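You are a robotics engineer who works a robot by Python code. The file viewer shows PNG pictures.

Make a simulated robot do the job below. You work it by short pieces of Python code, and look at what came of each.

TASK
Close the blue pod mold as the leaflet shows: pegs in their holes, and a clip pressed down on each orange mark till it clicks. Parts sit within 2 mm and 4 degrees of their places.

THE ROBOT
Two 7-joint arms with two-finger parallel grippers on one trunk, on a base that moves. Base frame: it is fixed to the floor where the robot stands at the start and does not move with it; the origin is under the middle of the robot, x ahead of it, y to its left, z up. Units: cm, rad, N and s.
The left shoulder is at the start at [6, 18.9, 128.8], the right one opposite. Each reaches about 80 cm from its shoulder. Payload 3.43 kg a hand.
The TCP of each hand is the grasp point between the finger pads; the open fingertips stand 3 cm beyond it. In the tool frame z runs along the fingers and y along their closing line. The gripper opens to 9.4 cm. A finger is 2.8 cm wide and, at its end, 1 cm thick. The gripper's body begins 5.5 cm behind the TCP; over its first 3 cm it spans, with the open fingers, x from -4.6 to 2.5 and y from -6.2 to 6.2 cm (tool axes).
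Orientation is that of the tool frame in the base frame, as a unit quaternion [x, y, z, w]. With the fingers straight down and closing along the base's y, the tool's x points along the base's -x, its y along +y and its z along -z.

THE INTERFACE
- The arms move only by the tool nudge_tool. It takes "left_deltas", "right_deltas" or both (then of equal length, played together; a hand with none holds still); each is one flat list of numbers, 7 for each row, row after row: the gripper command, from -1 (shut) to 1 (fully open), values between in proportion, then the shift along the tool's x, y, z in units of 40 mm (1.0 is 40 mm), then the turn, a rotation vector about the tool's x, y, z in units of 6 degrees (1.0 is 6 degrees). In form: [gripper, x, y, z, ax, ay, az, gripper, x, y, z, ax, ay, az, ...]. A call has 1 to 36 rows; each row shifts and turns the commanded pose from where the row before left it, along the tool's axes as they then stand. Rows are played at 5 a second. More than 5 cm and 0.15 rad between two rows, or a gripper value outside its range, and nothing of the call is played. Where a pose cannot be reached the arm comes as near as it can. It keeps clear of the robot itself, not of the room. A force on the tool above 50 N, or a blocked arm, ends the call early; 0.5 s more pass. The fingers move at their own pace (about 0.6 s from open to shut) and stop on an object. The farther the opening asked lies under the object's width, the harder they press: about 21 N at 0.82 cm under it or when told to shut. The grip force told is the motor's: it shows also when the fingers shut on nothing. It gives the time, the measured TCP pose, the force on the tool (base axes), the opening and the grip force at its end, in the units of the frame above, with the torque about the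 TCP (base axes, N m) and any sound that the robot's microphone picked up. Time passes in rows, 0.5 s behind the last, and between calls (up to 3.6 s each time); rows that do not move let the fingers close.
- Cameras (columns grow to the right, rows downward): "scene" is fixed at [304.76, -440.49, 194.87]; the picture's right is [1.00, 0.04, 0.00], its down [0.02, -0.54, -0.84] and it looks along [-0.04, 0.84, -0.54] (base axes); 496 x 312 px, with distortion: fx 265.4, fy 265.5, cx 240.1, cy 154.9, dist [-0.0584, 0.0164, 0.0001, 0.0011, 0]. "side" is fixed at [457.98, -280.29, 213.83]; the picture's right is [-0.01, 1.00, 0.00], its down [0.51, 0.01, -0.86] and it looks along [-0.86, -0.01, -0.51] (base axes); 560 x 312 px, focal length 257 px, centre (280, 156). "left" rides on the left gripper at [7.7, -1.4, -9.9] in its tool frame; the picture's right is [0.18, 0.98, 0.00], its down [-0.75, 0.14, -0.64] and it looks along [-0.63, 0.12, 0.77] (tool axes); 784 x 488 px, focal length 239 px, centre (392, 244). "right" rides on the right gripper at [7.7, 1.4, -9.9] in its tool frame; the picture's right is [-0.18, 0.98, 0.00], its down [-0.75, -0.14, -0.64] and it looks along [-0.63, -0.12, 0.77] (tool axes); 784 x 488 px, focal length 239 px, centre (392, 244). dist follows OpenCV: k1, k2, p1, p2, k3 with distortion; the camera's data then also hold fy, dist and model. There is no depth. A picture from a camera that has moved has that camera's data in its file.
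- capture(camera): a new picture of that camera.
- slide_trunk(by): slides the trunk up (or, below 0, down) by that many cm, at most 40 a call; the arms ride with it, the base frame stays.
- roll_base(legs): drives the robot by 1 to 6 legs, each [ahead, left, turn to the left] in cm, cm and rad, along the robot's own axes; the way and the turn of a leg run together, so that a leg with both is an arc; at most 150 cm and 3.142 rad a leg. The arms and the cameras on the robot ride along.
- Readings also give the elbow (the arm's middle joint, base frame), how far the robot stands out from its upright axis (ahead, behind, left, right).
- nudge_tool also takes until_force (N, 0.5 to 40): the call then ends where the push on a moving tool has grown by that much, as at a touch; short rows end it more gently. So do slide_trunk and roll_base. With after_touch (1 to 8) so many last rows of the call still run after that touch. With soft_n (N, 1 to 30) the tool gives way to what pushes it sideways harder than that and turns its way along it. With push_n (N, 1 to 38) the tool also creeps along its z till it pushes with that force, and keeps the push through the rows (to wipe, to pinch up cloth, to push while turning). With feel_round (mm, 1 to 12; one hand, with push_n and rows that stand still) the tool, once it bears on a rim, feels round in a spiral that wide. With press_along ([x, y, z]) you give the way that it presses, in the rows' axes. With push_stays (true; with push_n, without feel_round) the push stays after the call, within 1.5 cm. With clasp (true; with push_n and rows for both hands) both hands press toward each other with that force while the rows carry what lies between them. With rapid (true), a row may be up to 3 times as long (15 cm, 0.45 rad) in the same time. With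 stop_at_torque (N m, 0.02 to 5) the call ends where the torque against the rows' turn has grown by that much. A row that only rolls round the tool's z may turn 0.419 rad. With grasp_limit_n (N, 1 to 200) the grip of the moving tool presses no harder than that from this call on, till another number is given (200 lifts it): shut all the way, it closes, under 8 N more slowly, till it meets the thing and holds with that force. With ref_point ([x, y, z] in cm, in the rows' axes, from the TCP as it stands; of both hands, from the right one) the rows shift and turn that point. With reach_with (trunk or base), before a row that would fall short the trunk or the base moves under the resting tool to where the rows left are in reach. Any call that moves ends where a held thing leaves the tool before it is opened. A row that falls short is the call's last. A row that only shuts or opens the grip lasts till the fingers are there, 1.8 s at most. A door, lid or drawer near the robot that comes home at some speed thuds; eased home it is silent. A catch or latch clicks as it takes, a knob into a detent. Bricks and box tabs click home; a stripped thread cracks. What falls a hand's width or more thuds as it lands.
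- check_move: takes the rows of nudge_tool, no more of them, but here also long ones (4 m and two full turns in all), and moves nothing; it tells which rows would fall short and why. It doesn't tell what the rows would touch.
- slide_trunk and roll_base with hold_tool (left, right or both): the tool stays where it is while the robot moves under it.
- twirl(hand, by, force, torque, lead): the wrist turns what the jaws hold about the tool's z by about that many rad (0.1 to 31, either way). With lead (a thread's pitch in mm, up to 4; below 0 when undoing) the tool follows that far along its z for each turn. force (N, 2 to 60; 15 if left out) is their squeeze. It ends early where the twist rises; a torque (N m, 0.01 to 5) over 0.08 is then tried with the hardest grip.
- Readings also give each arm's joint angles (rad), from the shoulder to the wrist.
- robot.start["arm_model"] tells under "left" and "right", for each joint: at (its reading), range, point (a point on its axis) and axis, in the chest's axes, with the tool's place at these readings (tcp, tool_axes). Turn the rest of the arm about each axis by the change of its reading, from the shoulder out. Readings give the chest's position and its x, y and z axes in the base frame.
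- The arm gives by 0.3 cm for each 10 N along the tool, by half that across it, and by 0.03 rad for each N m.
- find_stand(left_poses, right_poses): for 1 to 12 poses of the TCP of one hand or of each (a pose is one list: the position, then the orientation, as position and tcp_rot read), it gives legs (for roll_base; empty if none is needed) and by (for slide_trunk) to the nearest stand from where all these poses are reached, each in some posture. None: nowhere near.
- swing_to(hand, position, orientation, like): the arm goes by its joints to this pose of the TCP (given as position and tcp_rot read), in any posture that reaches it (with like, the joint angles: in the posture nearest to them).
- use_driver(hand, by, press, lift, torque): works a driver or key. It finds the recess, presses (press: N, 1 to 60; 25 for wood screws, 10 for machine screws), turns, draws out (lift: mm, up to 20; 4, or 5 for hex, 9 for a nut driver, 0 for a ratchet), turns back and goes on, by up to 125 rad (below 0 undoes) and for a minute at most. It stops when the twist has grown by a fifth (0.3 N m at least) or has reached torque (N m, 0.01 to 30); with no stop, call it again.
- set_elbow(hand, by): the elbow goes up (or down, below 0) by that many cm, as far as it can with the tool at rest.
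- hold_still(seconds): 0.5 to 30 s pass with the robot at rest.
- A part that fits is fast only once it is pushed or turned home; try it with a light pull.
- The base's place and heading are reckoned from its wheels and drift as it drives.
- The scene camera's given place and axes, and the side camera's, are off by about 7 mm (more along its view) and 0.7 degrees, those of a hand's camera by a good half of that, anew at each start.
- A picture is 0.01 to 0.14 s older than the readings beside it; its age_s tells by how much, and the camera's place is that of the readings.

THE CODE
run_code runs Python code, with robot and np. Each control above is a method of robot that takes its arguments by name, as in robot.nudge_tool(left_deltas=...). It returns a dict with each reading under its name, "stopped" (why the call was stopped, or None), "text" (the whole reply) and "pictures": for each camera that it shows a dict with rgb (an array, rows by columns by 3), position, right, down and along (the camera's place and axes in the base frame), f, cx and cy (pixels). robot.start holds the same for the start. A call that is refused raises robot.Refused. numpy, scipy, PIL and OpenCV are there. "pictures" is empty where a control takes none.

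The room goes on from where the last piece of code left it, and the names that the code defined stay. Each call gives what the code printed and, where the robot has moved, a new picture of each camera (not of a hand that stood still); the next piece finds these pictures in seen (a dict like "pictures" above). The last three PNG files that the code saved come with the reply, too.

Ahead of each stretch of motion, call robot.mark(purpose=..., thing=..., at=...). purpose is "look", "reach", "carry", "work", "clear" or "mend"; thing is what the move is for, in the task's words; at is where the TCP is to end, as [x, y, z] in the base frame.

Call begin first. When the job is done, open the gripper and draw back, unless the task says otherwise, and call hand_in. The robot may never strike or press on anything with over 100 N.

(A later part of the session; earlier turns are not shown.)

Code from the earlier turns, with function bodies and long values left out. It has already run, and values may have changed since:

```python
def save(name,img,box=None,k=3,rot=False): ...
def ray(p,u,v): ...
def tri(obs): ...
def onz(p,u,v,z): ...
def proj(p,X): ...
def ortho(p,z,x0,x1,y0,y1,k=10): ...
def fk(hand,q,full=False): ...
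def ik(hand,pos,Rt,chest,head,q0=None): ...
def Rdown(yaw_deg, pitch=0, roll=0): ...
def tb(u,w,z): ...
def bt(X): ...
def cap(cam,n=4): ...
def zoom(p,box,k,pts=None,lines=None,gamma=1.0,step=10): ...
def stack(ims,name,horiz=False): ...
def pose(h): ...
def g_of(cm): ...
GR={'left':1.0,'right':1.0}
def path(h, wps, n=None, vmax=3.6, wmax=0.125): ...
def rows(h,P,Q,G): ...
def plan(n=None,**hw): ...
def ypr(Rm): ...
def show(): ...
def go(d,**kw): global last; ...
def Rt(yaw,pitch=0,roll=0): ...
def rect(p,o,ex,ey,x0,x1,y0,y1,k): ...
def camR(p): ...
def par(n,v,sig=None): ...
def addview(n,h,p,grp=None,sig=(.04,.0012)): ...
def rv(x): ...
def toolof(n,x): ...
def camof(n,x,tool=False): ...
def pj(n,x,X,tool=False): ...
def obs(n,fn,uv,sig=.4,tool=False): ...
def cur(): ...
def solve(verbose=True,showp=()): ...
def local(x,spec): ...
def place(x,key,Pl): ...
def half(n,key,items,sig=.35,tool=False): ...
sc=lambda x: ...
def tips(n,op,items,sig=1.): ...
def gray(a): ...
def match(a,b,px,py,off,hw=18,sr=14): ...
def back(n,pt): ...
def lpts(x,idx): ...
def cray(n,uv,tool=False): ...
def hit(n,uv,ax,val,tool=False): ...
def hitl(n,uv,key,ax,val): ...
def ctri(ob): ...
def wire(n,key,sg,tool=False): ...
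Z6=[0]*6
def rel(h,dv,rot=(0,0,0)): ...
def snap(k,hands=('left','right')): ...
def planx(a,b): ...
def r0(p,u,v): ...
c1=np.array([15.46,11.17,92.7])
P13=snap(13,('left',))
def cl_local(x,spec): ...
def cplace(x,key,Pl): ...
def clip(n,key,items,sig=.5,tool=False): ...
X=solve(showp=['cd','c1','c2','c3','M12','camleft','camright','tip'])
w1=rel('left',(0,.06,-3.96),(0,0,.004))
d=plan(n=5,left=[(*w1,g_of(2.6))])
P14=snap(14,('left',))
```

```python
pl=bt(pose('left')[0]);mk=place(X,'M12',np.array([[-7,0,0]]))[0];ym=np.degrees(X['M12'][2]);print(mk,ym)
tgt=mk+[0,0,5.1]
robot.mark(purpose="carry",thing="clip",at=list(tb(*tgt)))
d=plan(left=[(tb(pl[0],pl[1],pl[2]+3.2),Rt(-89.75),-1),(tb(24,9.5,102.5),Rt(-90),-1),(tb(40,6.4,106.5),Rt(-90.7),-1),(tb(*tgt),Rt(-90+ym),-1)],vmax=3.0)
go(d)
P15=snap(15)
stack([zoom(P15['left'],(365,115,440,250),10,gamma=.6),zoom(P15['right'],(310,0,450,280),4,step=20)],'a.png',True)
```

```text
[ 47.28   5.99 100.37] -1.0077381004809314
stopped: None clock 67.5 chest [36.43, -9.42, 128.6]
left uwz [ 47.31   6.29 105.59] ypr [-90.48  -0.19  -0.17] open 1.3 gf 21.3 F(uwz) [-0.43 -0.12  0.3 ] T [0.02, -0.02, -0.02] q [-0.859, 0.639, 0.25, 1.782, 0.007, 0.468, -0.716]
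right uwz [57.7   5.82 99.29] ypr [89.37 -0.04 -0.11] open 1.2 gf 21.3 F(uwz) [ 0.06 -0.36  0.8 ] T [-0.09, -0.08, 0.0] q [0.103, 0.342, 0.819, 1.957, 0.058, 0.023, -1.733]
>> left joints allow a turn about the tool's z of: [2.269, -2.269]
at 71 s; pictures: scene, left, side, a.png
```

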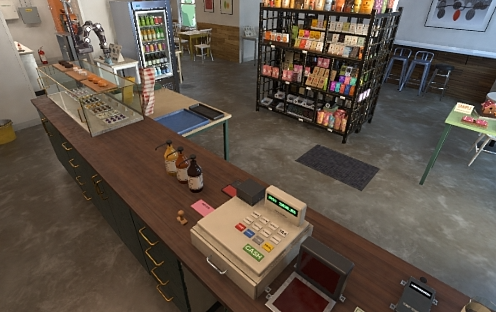

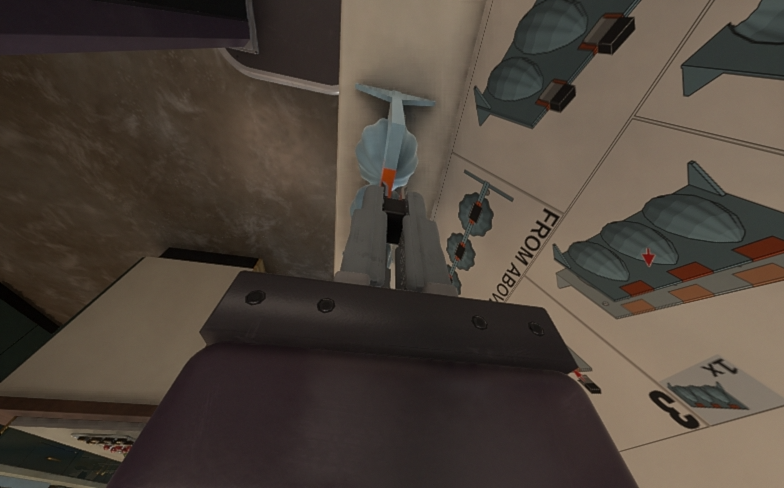

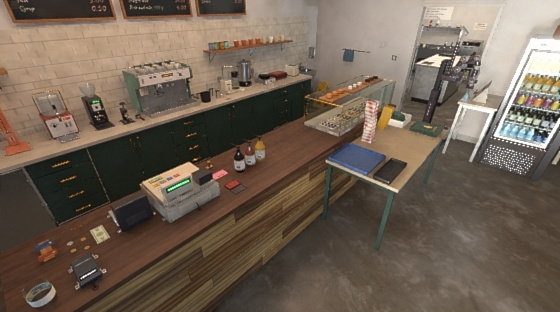

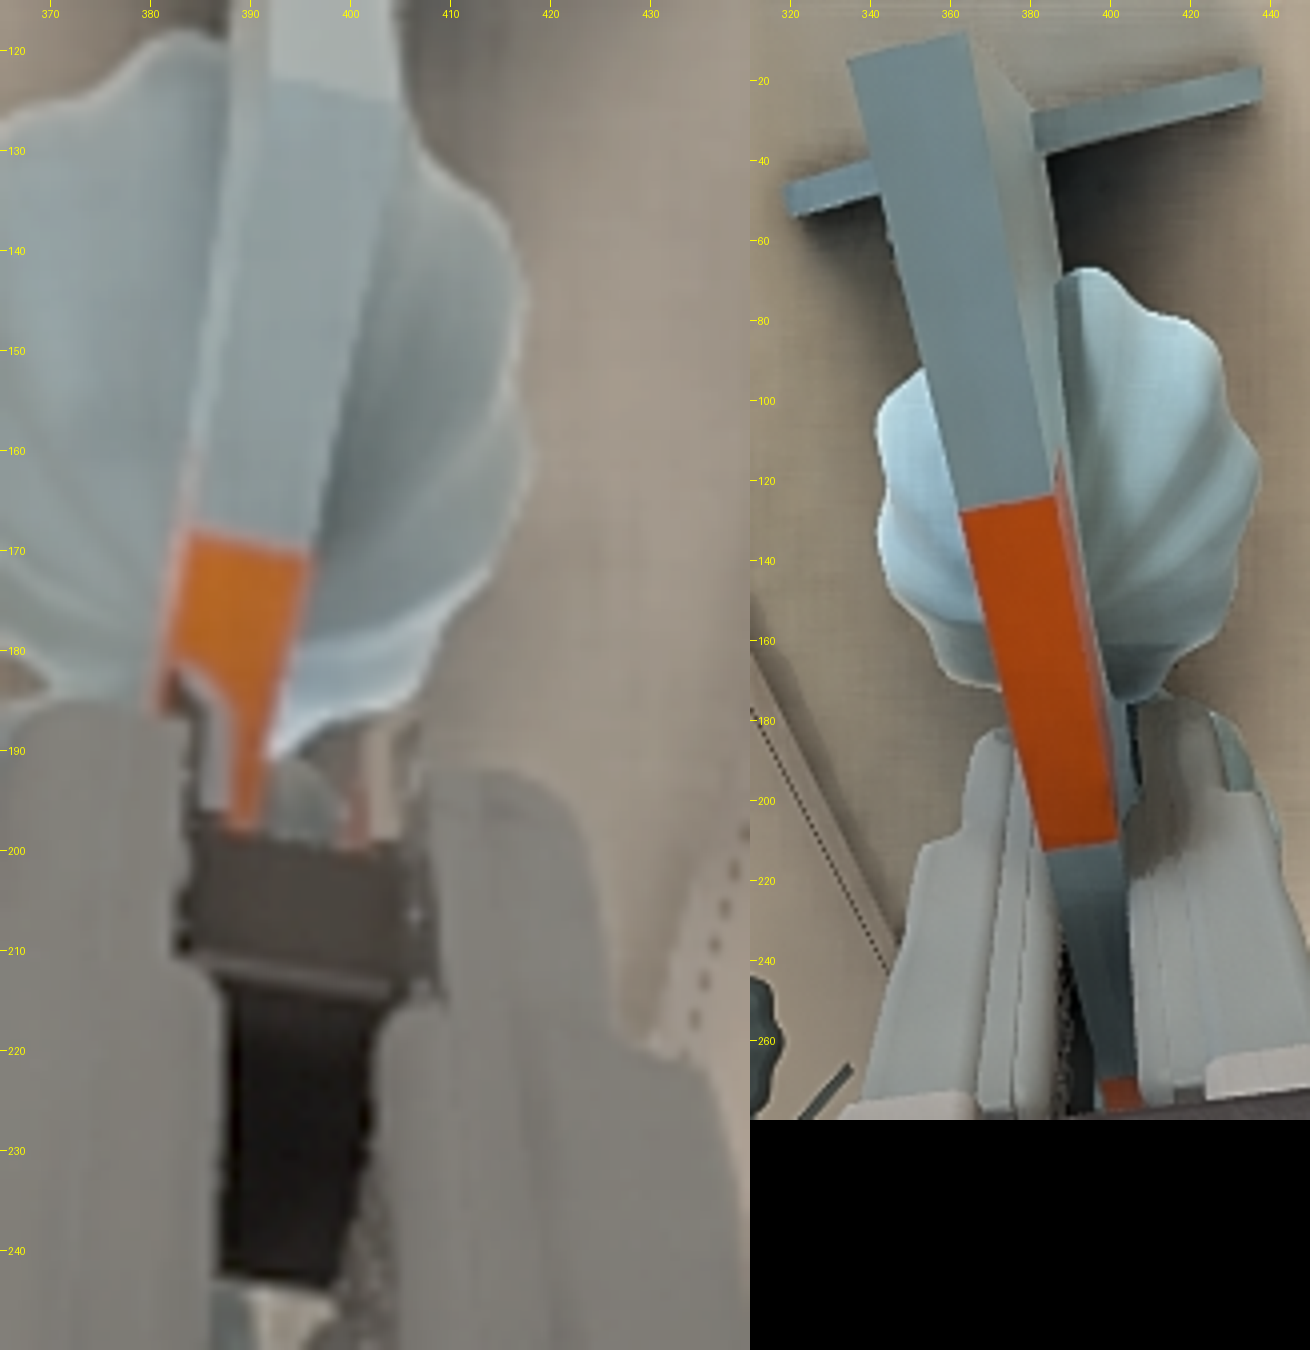

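```python
half('L15','M12',[('Lend',-1,0,391.3,122.4),('Lend',1,0,405.2,125.1),(0,-1,0,383.9,168.0),(0,1,0,396.4,170.2)],.35)
def inhand(n,key,items,sig=.5):
    spec=[i[:3] for i in items]
    obs(n,lambda x:(cl_local(x,spec)*[-1,1,-1])@rv([0,x[key][3],0]).T+x[key][:3],[i[3:] for i in items],sig,True)
par('h1',[0,0,.95,0],[.3,.05,.12,.01])
inhand('L15','h1',[(-1,-1,'l',382.3,181.3),(-1,1,'l',408,186.3),(-1,0,'b',395,199.3),(-1,0,'t',395,212.7),(1,0,'t',390.5,243.1)])
X=solve(showp=['cd','h1','M12'])
def offs(n,hk,mkey,s_):
    t,Rm=toolof(n,X);c=t+Rm@(X[hk][:3]+[0,0,2.4]);m=place(X,mkey,np.array([[s_,0,0]]))[0]
    ax=Rm[:,0]*np.sign(Rm[0,0]);dy=X[mkey][2]-np.arctan2(ax[1],ax[0]);tilt=np.cross(Rm[:,2],[0,0,-1])
    print('tool',t,'clip mid-leaf',c,'mark',m,'d',m-c,'dyaw',round(dy,4),'tilt',tilt*57.3);return m-c,tilt+[0,0,dy]
dv,dr_=offs('L15','h1','M12',-7)
```

```text
res [('R1', 0.21), ('R2', 0.34), ('L2', 0.12), ('L1', 0.2), ('L1', 0.1), ('R1', 0.12), ('L1', 0.58), ('L2', 0.37), ('R1', 0.33), ('R2', 0.34), ('L1', 0.5), ('L2', 0.98), ('R1', 0.67), ('R2', 1.99), ('L1', 0.11), ('R1', 0.13), ('R2', 0.07), ('L3', 0.23), ('L4', 0.34), ('L5', 0.11), ('L7', 0.17), ('L7', 0.17), ('R7', 0.18), ('R7', 0.14), ('L8', 0.16), ('L8', 0.13), ('R7', 0.12), ('L9', 0.21), ('L9', 0.23), ('R9', 0.13), ('R9', 0.18), ('R12', 0.51), ('L12', 0.13), ('L13', 0.43), ('L13', 0.71), ('L13', 0.47), ('R1', 0.74), ('L1', 0.54), ('L1', 0.24), ('L1', 0.27), ('L15', 0.22), ('L15', 0.78)]
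cd [2.295 1.295 1.385 3.367 1.727] +- [0.021 0.017 0.042 0.049 0.026]
h1 [-0.116  0.046  0.981  0.008] +- [0.079 0.025 0.104 0.009]
M12 [54.283  5.852 -0.016] +- [0.049 0.05  0.003]
tool [ 47.27   6.41 105.5 ] clip mid-leaf [ 47.4    6.45 102.12] mark [ 47.28   5.96 100.41] d [-0.11 -0.48 -1.71] dyaw -0.0062 tilt [0.13 0.19 0.  ]
at 71 s; pictures: none, as the robot has not moved
```

```python
w1=rel('left',(-.08,-.47,-.35),dr_);w2=rel('left',(-.08,-.48,-1.1),dr_)
robot.mark(purpose="carry",thing="clip",at=list(w2[0]))
go(plan(n=4,left=[(*w1,-1),(*w2,-1)]))
P16=snap(16,('left',))
zoom(P16['left'],(370,115,435,225),12,gamma=.6).save('a.png')
```

```text
stopped: None clock 72.3 chest [36.43, -9.42, 128.6]
left uwz [ 47.13   5.7  104.49] ypr [-90.99   0.3    0.13] open 1.3 gf 21.6 F(uwz) [-0.34  0.23 -0.1 ] T [-0.03, 0.0, 0.05] q [-0.873, 0.654, 0.265, 1.784, -0.014, 0.436, -0.691]
right uwz [57.69  5.81 99.29] ypr [89.37 -0.04 -0.11] open 1.2 gf 20.7 F(uwz) [0.36 0.2  1.  ] T [-0.07, -0.07, 0.04] q [0.103, 0.342, 0.819, 1.957, 0.058, 0.023, -1.731]
>> left joints allow a turn about the tool's z of: [2.269, -2.269]
at 74 s; pictures: scene, left, side, a.png
```

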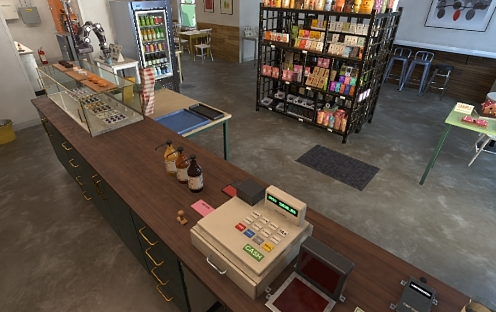

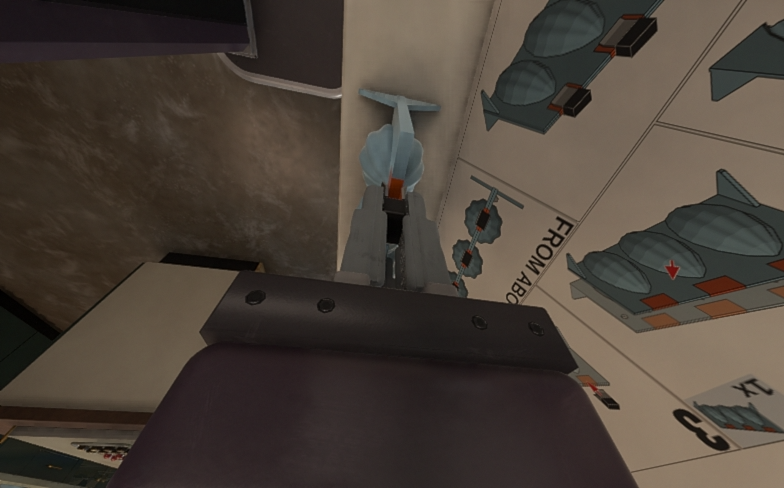

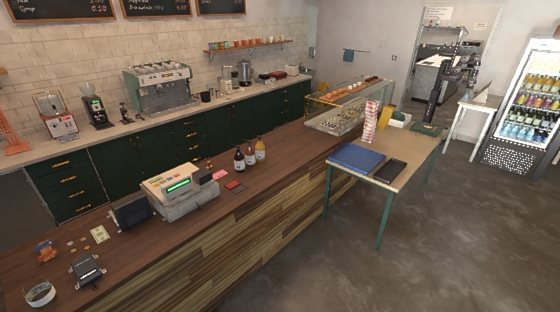

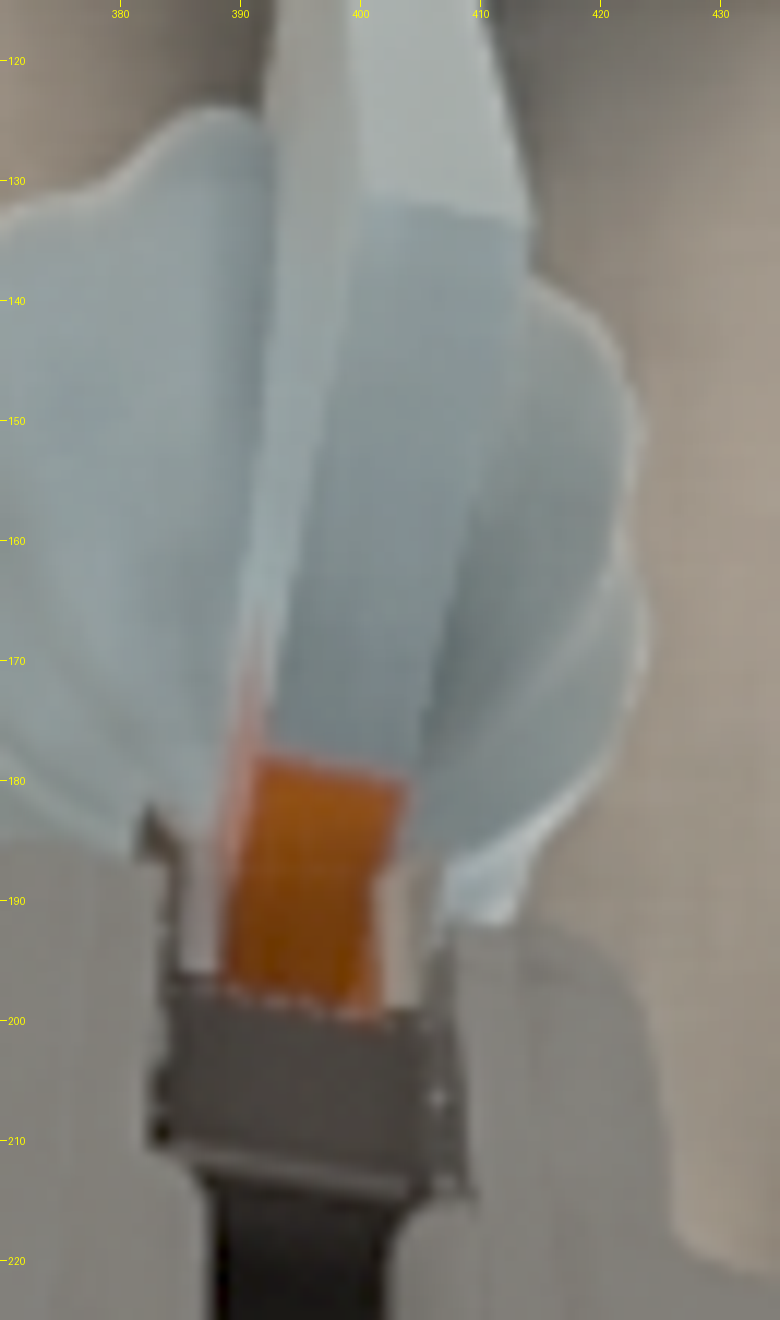

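```python
half('L16','M12',[('Lend',-1,0,400.2,130.7),('Lend',1,0,414.5,133.5),(0,-1,0,391.2,177.7),(0,1,0,404.2,179.9)],.35)
X=solve(False);print(X['h1'],X['M12'])
dv,dr_=offs('L16','h1','M12',-7)
t,Rm=toolof('L16',X);zl=(t+Rm@(X['h1'][:3]+[0,0,X['cd'][3]]))[2]-(X['zt'][0]+X['dim'][1]);print('lip z',zl,hitl('L16',(382.3,181.3),'M12',2,zl),hitl('L16',(408,186.3),'M12',2,zl))
```

```text
[-0.11  0.05  0.98  0.01] [54.3   5.86 -0.02]
tool [ 47.23   5.85 104.43] clip mid-leaf [ 47.33   5.9  101.05] mark [ 47.31   5.96 100.42] d [-0.03  0.06 -0.64] dyaw 0.001 tilt [-0.22 -0.21 -0.  ]
lip z -0.3326452241921345 [-8.17 -0.91 -0.33] [-8.13  0.81 -0.33]
at 74 s; pictures: none, as the robot has not moved
```

```python
w1=rel('left',(-.02,.04,-.5));w2=rel('left',(-.02,.04,-2.4))
robot.mark(purpose="work",thing="clip on the left orange mark",at=list(rel('left',(-.02,.04,-1.7))[0]))
go(plan(n=13,left=[(*w1,-1),(*w2,-1)]),until_force=18)
P17=snap(17,('left',))
zoom(P17['left'],(370,125,435,255),10,gamma=.6).save('a.png')
```

```text
stopped: stopped in row 13 (left hand): the force on the tool changed by as much as was asked; the commanded pose now lies on the row's line, as far along as the tool got clock 77.7 chest [36.42, -9.44, 128.59]
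left uwz [ 47.29   5.89 102.9 ] ypr [-91.09  -0.08   0.4 ] open 1.3 gf 21.1 F(uwz) [2.63 0.25 1.4 ] T [-0.02, -0.01, -0.02] q [-0.869, 0.693, 0.283, 1.763, -0.007, 0.4, -0.702]
right uwz [57.67  5.81 99.28] ypr [89.27 -0.04 -0.11] open 1.2 gf 20.8 F(uwz) [-1.21 -0.16  2.2 ] T [-0.06, -0.09, 0.02] q [0.101, 0.342, 0.817, 1.957, 0.058, 0.023, -1.73]
>> left joints allow a turn about the tool's z of: [2.269, -2.443]
>> heard: snap
>> stopped in row 13 (left hand): the force on the tool changed by as much as was asked; the commanded pose now lies on the row's line, as far along as the tool got
at 79 s; pictures: scene, left, side, a.png
```

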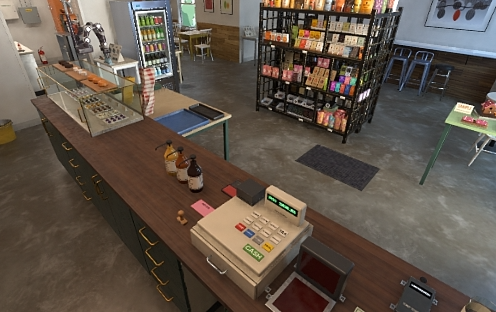

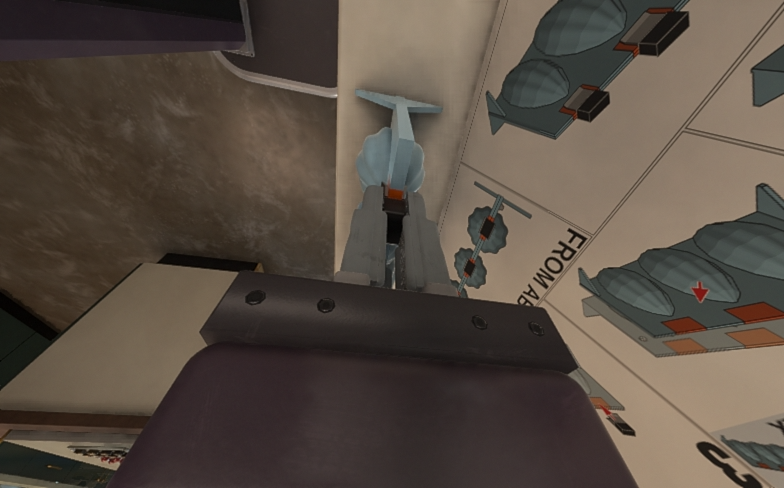

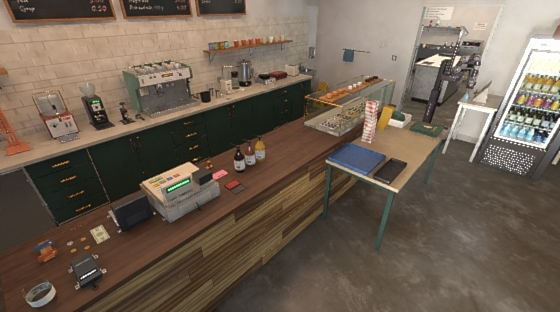

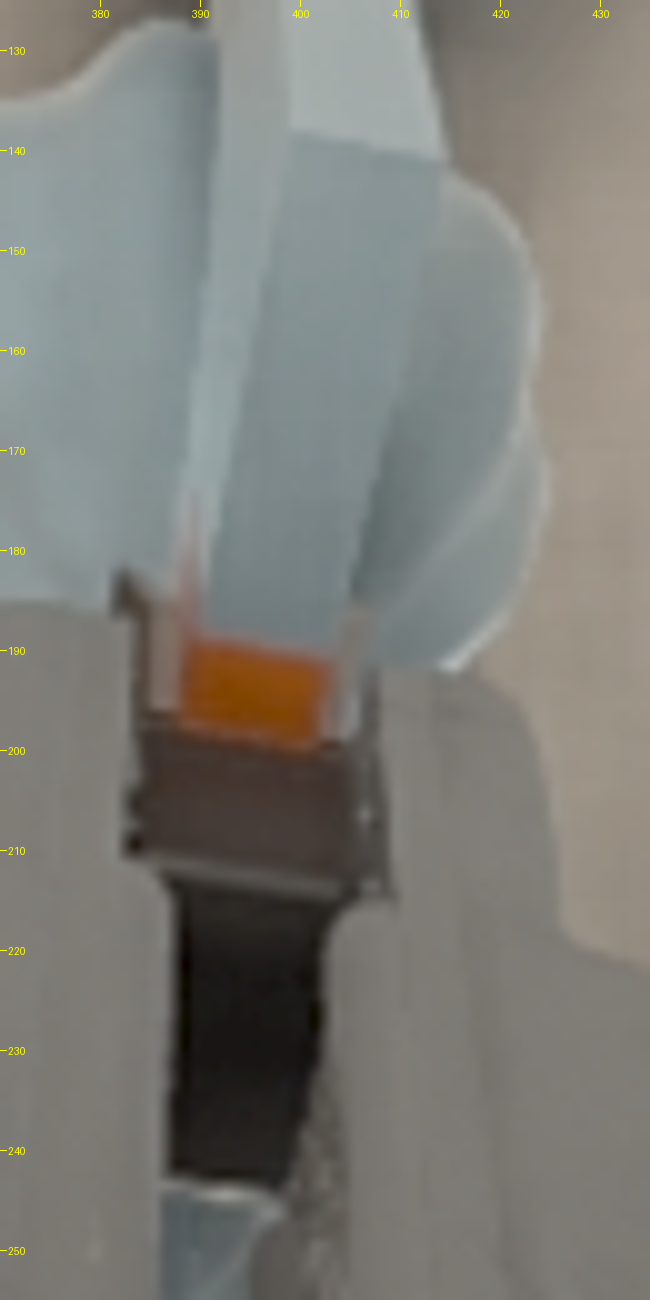

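```python
half('L17','M12',[('Lend',-1,0,398.8,137.9),('Lend',1,0,414.7,141.1),(0,-1,0,389.2,188.0),(0,1,0,403.3,190.6)],.35)
X=solve(False);dv,dr_=offs('L17','h1','M12',-7);print(hitl('L17',(395,199.1),'M12',2,0),hitl('L17',(396,189.3),'M12',2,0))
robot.mark(purpose="work",thing="clip on the left orange mark, light pull",at=list(rel('left',(0,0,.2))[0]))
go({'left_deltas':[-1,0,0,-.025,0,0,0]*2+([-1]+Z6)*2})
P18=snap(18,('left',))
stack([zoom(P17['left'],(370,125,435,225),8,gamma=.6),zoom(P18['left'],(370,125,435,225),8,gamma=.6)],'a.png',True)
```

```text
tool [ 47.28   5.97 102.79] clip mid-leaf [47.41  6.02 99.41] mark [ 47.3    5.96 100.41] d [-0.11 -0.06  1.  ] dyaw 0.0028 tilt [-0.22  0.13  0.  ]
[-8.05  0.05  0.  ] [-8.68 -0.02  0.  ]
stopped: None clock 80.7 chest [36.45, -9.41, 128.6]
left uwz [ 47.25   5.87 102.94] ypr [-90.99   0.02   0.36] open 1.3 gf 20.7 F(uwz) [ 4.01  1.25 -2.6 ] T [-0.01, 0.0, 0.04] q [-0.871, 0.689, 0.283, 1.765, -0.009, 0.4, -0.696]
right uwz [57.62  5.83 99.31] ypr [89.52 -0.15 -0.06] open 1.2 gf 21.2 F(uwz) [-3.26 -0.01  0.  ] T [0.09, 0.0, 0.07] q [0.101, 0.325, 0.841, 1.941, 0.086, 0.033, -1.759]
>> left joints allow a turn about the tool's z of: [2.269, -2.443]
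at 82 s; pictures: scene, side, a.png
```

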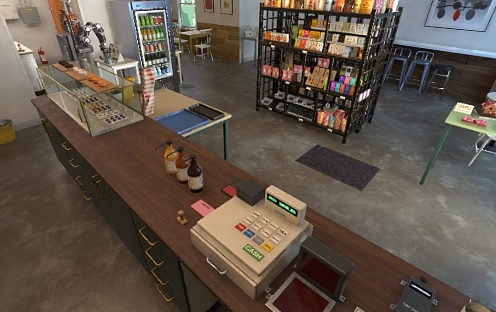

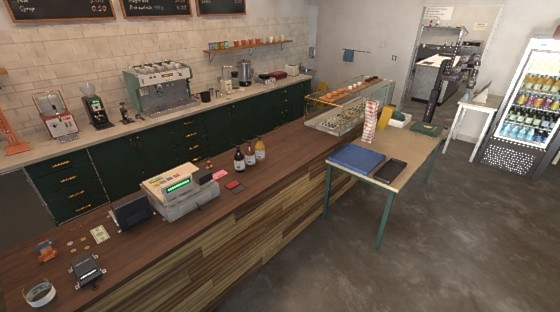

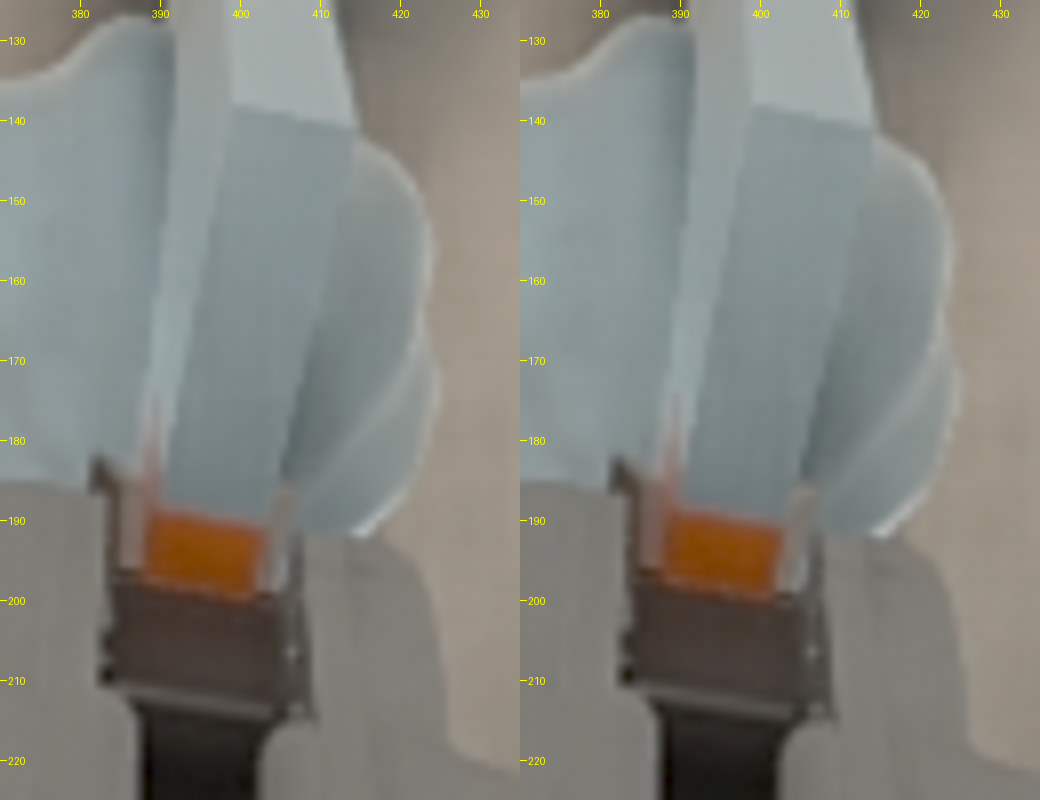

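```python
pl=bt(pose('left')[0]);pr=bt(pose('right')[0]);c2=X['c2'][:3].copy();c2[2]=92.65
GR['left']=g_of(3);GR['right']=g_of(3)
wl=[(tb(pl[0]-.2,pl[1],106.3),Rt(-91),g_of(3.8)),(tb(30,8,105.5),Rt(-15),g_of(3.8)),(tb(15,10.5,101),Rt(75),g_of(3.8)),(tb(*(c2+[0,0,5])),Rt(90.4),g_of(3.8))]
wr=[(tb(pr[0]+.2,pr[1],104.8),Rt(89.5),g_of(4.5)),(tb(64,5,107),Rt(89.5),g_of(6)),(tb(81,1,108),Rt(89.5),g_of(9.4))]
dl=[g_of(3)]+Z6+plan(left=wl,wmax=.135)['left_deltas'];dr=[g_of(3)]+Z6+plan(n=13,right=wr)['right_deltas'];dr+=([dr[-7]]+Z6)*((len(dl)-len(dr))//7)
d={'left_deltas':dl,'right_deltas':dr};c=robot.check_move(**d)['text'];print(len(dl)//7,c)
if c.startswith('every'):
    robot.mark(purpose="reach",thing="second clip",at=list(wl[-1][0]))
    go(d)
    P19=snap(19)
    zoom(P19['left'],(350,40,470,280),6,gamma=.7).save('a.png')
```

```text
28 every row is in reach
stopped: None clock 91.2 chest [36.38, -9.39, 128.6]
left uwz [10.25 10.93 97.58] ypr [90.39 -0.17  0.19] open 3.78 gf 0.1 F(uwz) [-0.15 -0.28 -0.1 ] T [-0.03, -0.01, 0.0] q [0.23, 0.634, 0.503, 1.922, -0.042, 0.086, 1.401]
right uwz [ 81.02   0.95 107.86] ypr [89.52  0.21 -0.08] open 9.34 gf 0.0 F(uwz) [ 0.25 -0.86 -1.3 ] T [0.01, -0.01, 0.02] q [0.895, 0.284, 0.572, 1.855, -0.005, 0.424, -2.463]
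>> left joints allow a turn about the tool's z of: [6.283, -1.571]
>> right joints allow a turn about the tool's z of: [5.411, -0.524]
at 91 s; pictures: scene, right, left, side, a.png
```

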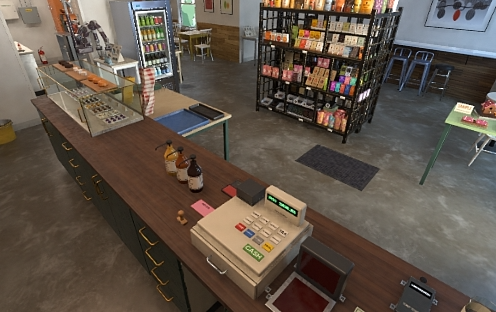

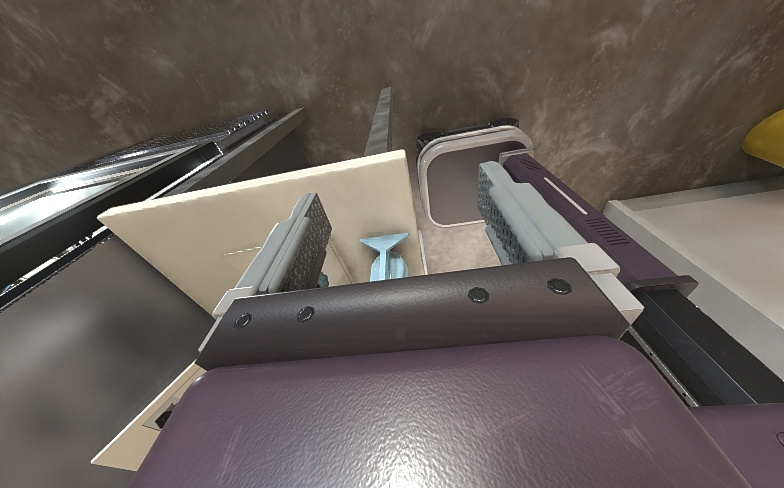

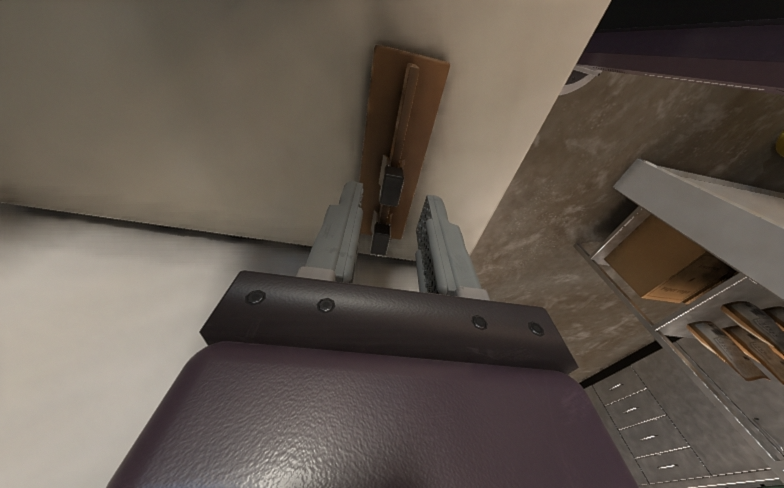

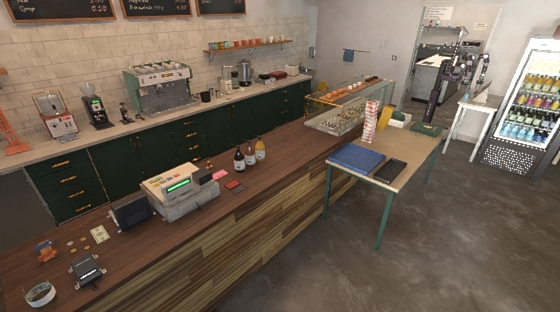

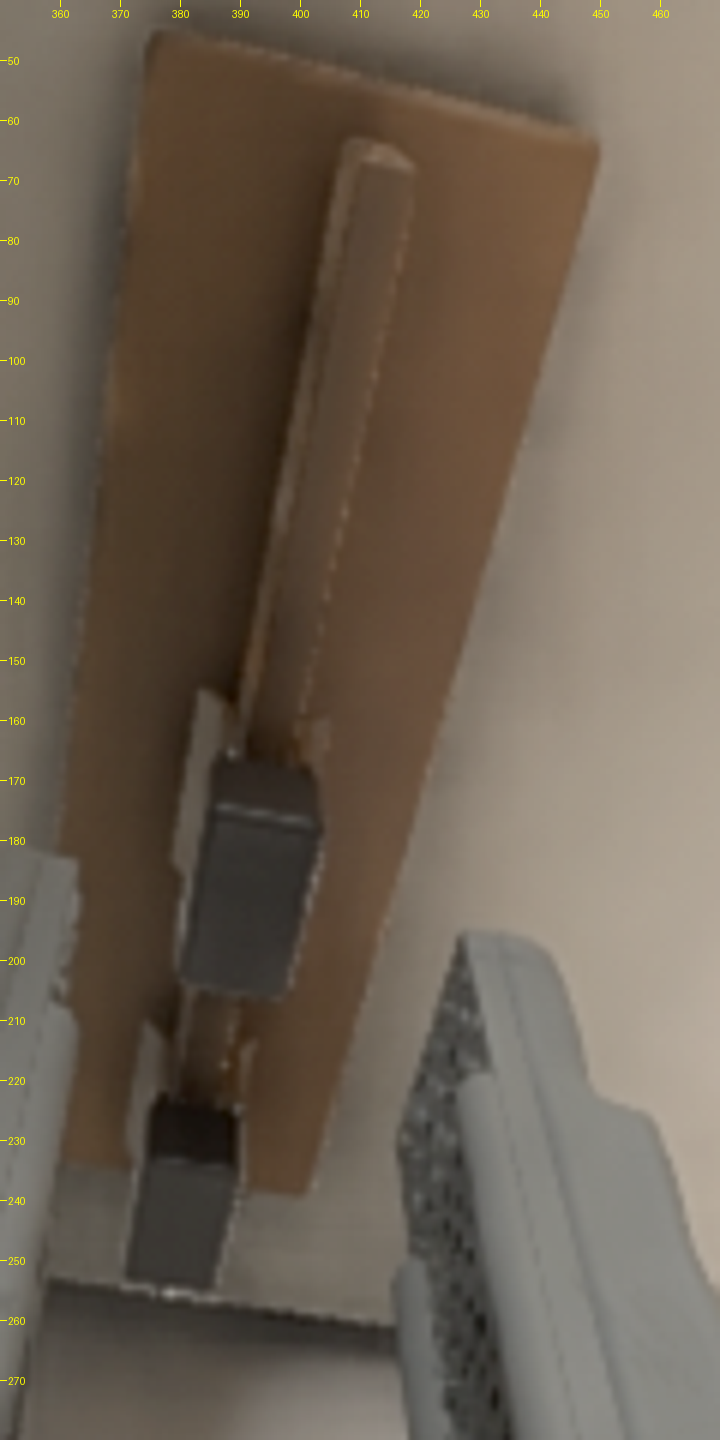

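```python
# in this view the picture's left is w+, near is u+
clip('L19','c2',[(1,1,'t',384.7,174.5),(1,-1,'t',403.8,177.3),(-1,1,'t',379.5,203.8),(-1,-1,'t',397.3,206.5),(1,1,'b',385.5,166),(1,-1,'b',402.5,168.7),(1,1,'l',383.2,154.5),(1,-1,'l',404.8,159.3)])
clip('L19','c3',[(1,1,'t',374.0,232.3),(1,-1,'t',390.3,234.3),(-1,1,'t',370.5,253.8),(-1,-1,'t',385.8,256),(1,1,'b',375,222.5),(1,1,'l',374.2,209.7),(1,-1,'l',392.8,213)])
X=solve(False);t,Rm=toolof('L19',X);print(X['c2'],X['c3'],t,X['h1'],X['camleft'],X['cd'])
dv=np.r_[X['c2'][:2]-t[:2],X['c2'][2]+.92-t[2]];print(dv)
assert np.abs(dv-[0,0,-4]).max()<.5
w1=rel('left',dv*[1,1,.4]);w2=rel('left',dv)
robot.mark(purpose="reach",thing="second clip",at=list(w2[0]))
d=plan(n=5,left=[(*w1,g_of(3.2)),(*w2,g_of(2.6))]);d['left_deltas']+=[-1]+Z6
go(d)
P20=snap(20,('left',))
zoom(P20['left'],(355,150,440,280),8,gamma=.6).save('a.png')
pl=bt(pose('left')[0]);mk=place(X,'M12',np.array([[7,0,0]]))[0];ym=np.degrees(X['M12'][2]);tgt=mk+[0,-.15,5.2];print(tgt)
wl=[(tb(pl[0],pl[1],pl[2]+3.2),Rt(90.4),-1),(tb(21,9.5,103),Rt(90),-1),(tb(40,6.4,108.5),Rt(89.7),-1),(tb(54,5.8,108),Rt(89.3),-1),(tb(*tgt),Rt(90+ym),-1)]
d=plan(left=wl,vmax=3.2);print(robot.check_move(**d)['text'])
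```

```text
[10.48 11.21 92.7   0.01] [ 5.49 11.19 92.71  0.02] [10.33 11.17 97.69] [-0.12  0.05  0.98  0.01] [ 0.29  0.12 -0.2   0.   -0.    0.  ] [2.3  1.29 1.39 3.36 1.72]
[ 0.14  0.05 -4.07]
stopped: None clock 93.2 chest [36.38, -9.37, 128.6]
left uwz [10.5  11.38 93.59] ypr [90.39 -0.13  0.3 ] open 1.32 gf 20.9 F(uwz) [0.18 0.84 1.8 ] T [-0.02, 0.0, 0.01] q [0.225, 0.747, 0.555, 1.819, -0.106, 0.024, 1.471]
right uwz [ 81.03   0.96 107.86] ypr [89.52  0.21 -0.08] open 9.34 gf 0.1 F(uwz) [ 0.84 -0.18 -0.8 ] T [0.03, 0.04, -0.03] q [0.894, 0.284, 0.572, 1.855, -0.007, 0.424, -2.463]
>> left joints allow a turn about the tool's z of: [6.283, -4.363]
[ 61.3    5.6  105.61]
every row is in reach
at 93 s; pictures: scene, left, side, a.png
```

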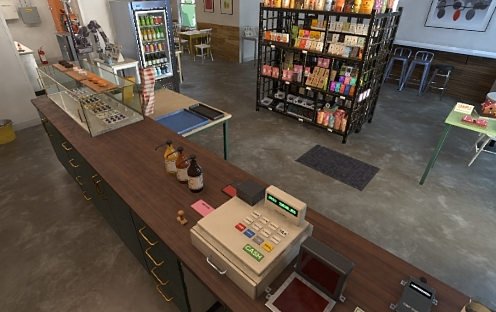

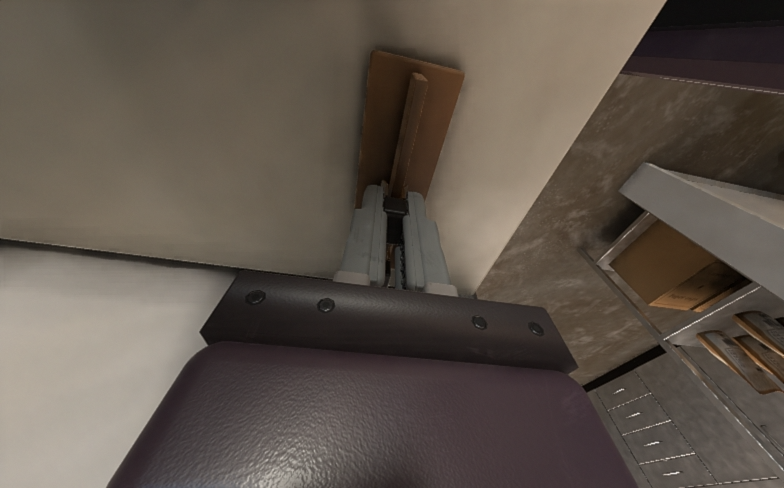

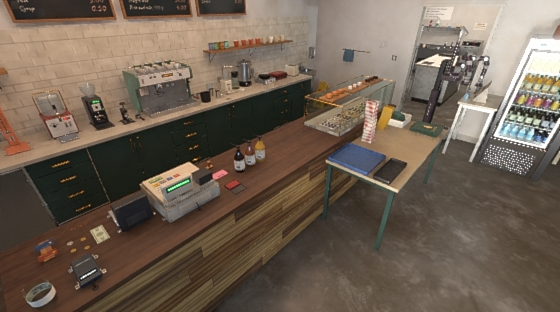

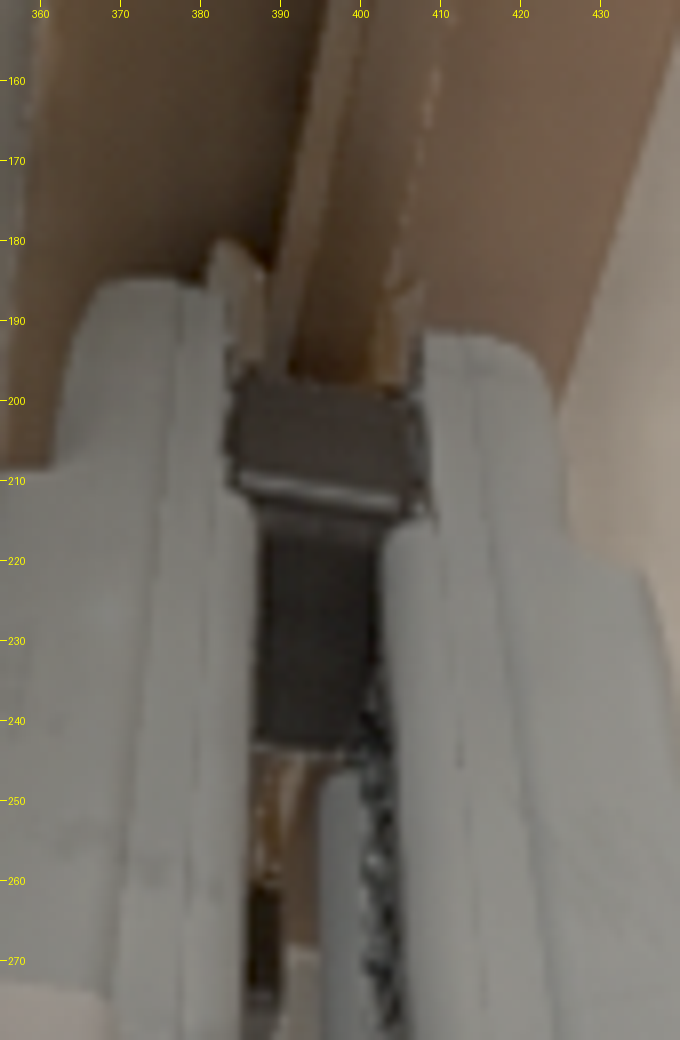

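```python
robot.mark(purpose="carry",thing="second clip",at=list(wl[-1][0]))
go(d)
P21=snap(21,('left',))
zoom(P21['left'],(365,105,440,250),10,gamma=.6).save('a.png')
```

```text
stopped: None clock 97.7 chest [36.54, -9.51, 128.59]
left uwz [ 61.41   5.33 105.62] ypr [88.91 -0.09 -0.21] open 1.32 gf 21.3 F(uwz) [0.08 0.21 0.3 ] T [-0.03, 0.0, -0.02] q [-1.056, 0.946, 0.127, 1.262, -0.007, 0.805, 2.625]
right uwz [ 81.13   0.87 107.8 ] ypr [89.52  0.21 -0.08] open 9.34 gf 0.1 F(uwz) [-0.42  0.16  0.6 ] T [0.01, -0.01, 0.01] q [0.892, 0.281, 0.574, 1.861, -0.009, 0.422, -2.459]
>> left joints allow a turn about the tool's z of: [5.585, -0.349]
at 98 s; pictures: scene, left, side, a.png
```

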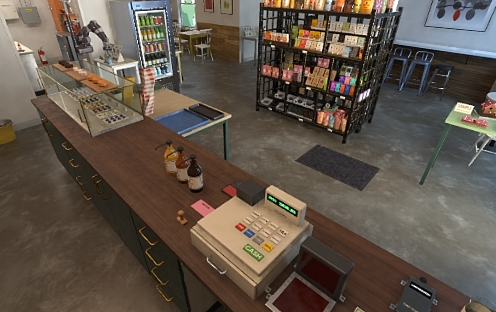

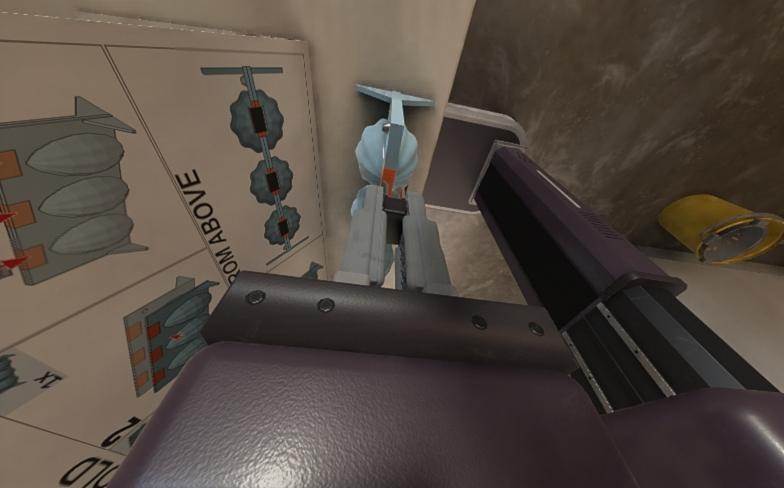

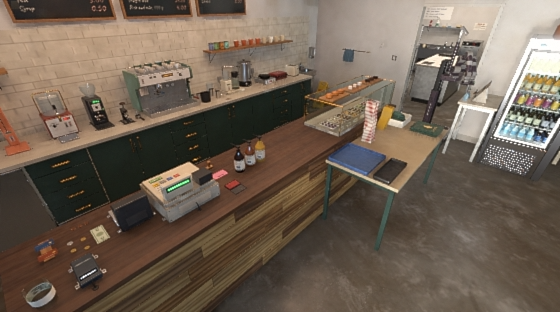

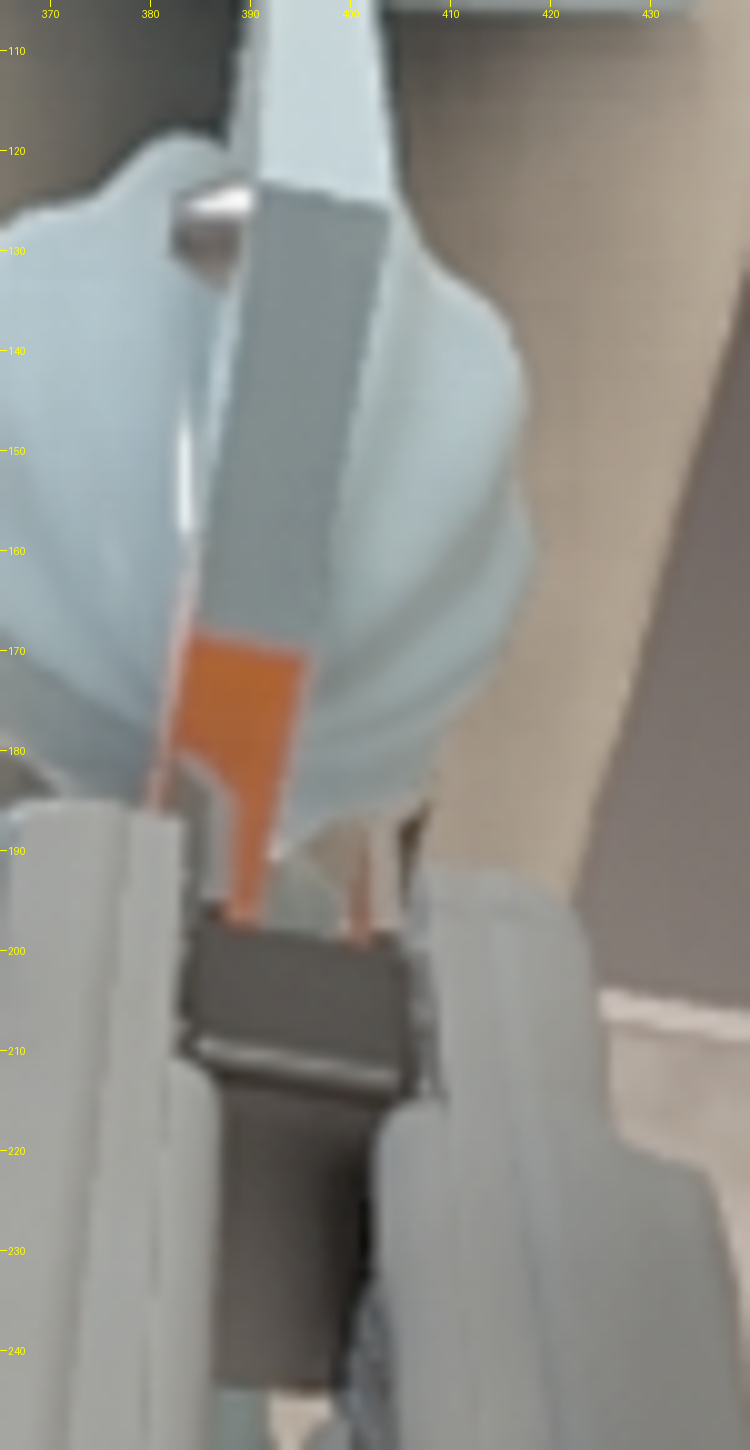

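```python
par('M21',X['M12'],[.2,.2,.01])
half('L21','M21',[('Rend',1,0,390.5,122.8),('Rend',-1,0,404.4,125.4),(5,1,0,383.5,167.8),(5,-1,0,396.1,170.1)],.35)
par('h2',[0,0,.92,0],[.3,.05,.12,.01])
inhand('L21','h2',[(-1,-1,'l',382.5,180.0),(-1,1,'l',408,185.0),(-1,0,'b',395,198.2),(-1,0,'t',395,211.5),(1,0,'t',390.5,243.3)])
X=solve(False);print(X['h2'],X['M21'])
dv,dr_=offs('L21','h2','M21',7)
assert np.abs(dv[:2]).max()<.8
w1=rel('left',(dv[0],dv[1],-.35),dr_);w2=rel('left',(dv[0],dv[1],dv[2]+.62),dr_)
robot.mark(purpose="carry",thing="second clip",at=list(w2[0]))
go(plan(n=4,left=[(*w1,-1),(*w2,-1)]))
P22=snap(22,('left',))
zoom(P22['left'],(370,115,435,225),12,gamma=.6).save('a.png')
```

```text
[0.02 0.02 0.88 0.01] [54.44  5.82 -0.01]
tool [ 61.51   5.31 105.63] clip mid-leaf [ 61.51   5.3  102.35] mark [ 61.44   5.75 100.38] d [-0.07  0.45 -1.97] dyaw 0.0087 tilt [-0.29 -0.18 -0.  ]
stopped: None clock 98.9 chest [36.55, -9.51, 128.59]
left uwz [ 61.28   5.8  104.36] ypr [89.37  0.19  0.17] open 1.32 gf 21.4 F(uwz) [0.52 0.62 0.2 ] T [0.03, -0.01, -0.01] q [-1.042, 0.974, 0.134, 1.246, 0.005, 0.784, 2.611]
right uwz [ 81.14   0.88 107.8 ] ypr [89.52  0.21 -0.08] open 9.34 gf 0.0 F(uwz) [ 0.24  0.63 -0.3 ] T [-0.01, -0.02, 0.01] q [0.892, 0.281, 0.574, 1.859, -0.009, 0.422, -2.459]
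>> left joints allow a turn about the tool's z of: [5.585, -0.349]
at 99 s; pictures: scene, left, side, a.png
```

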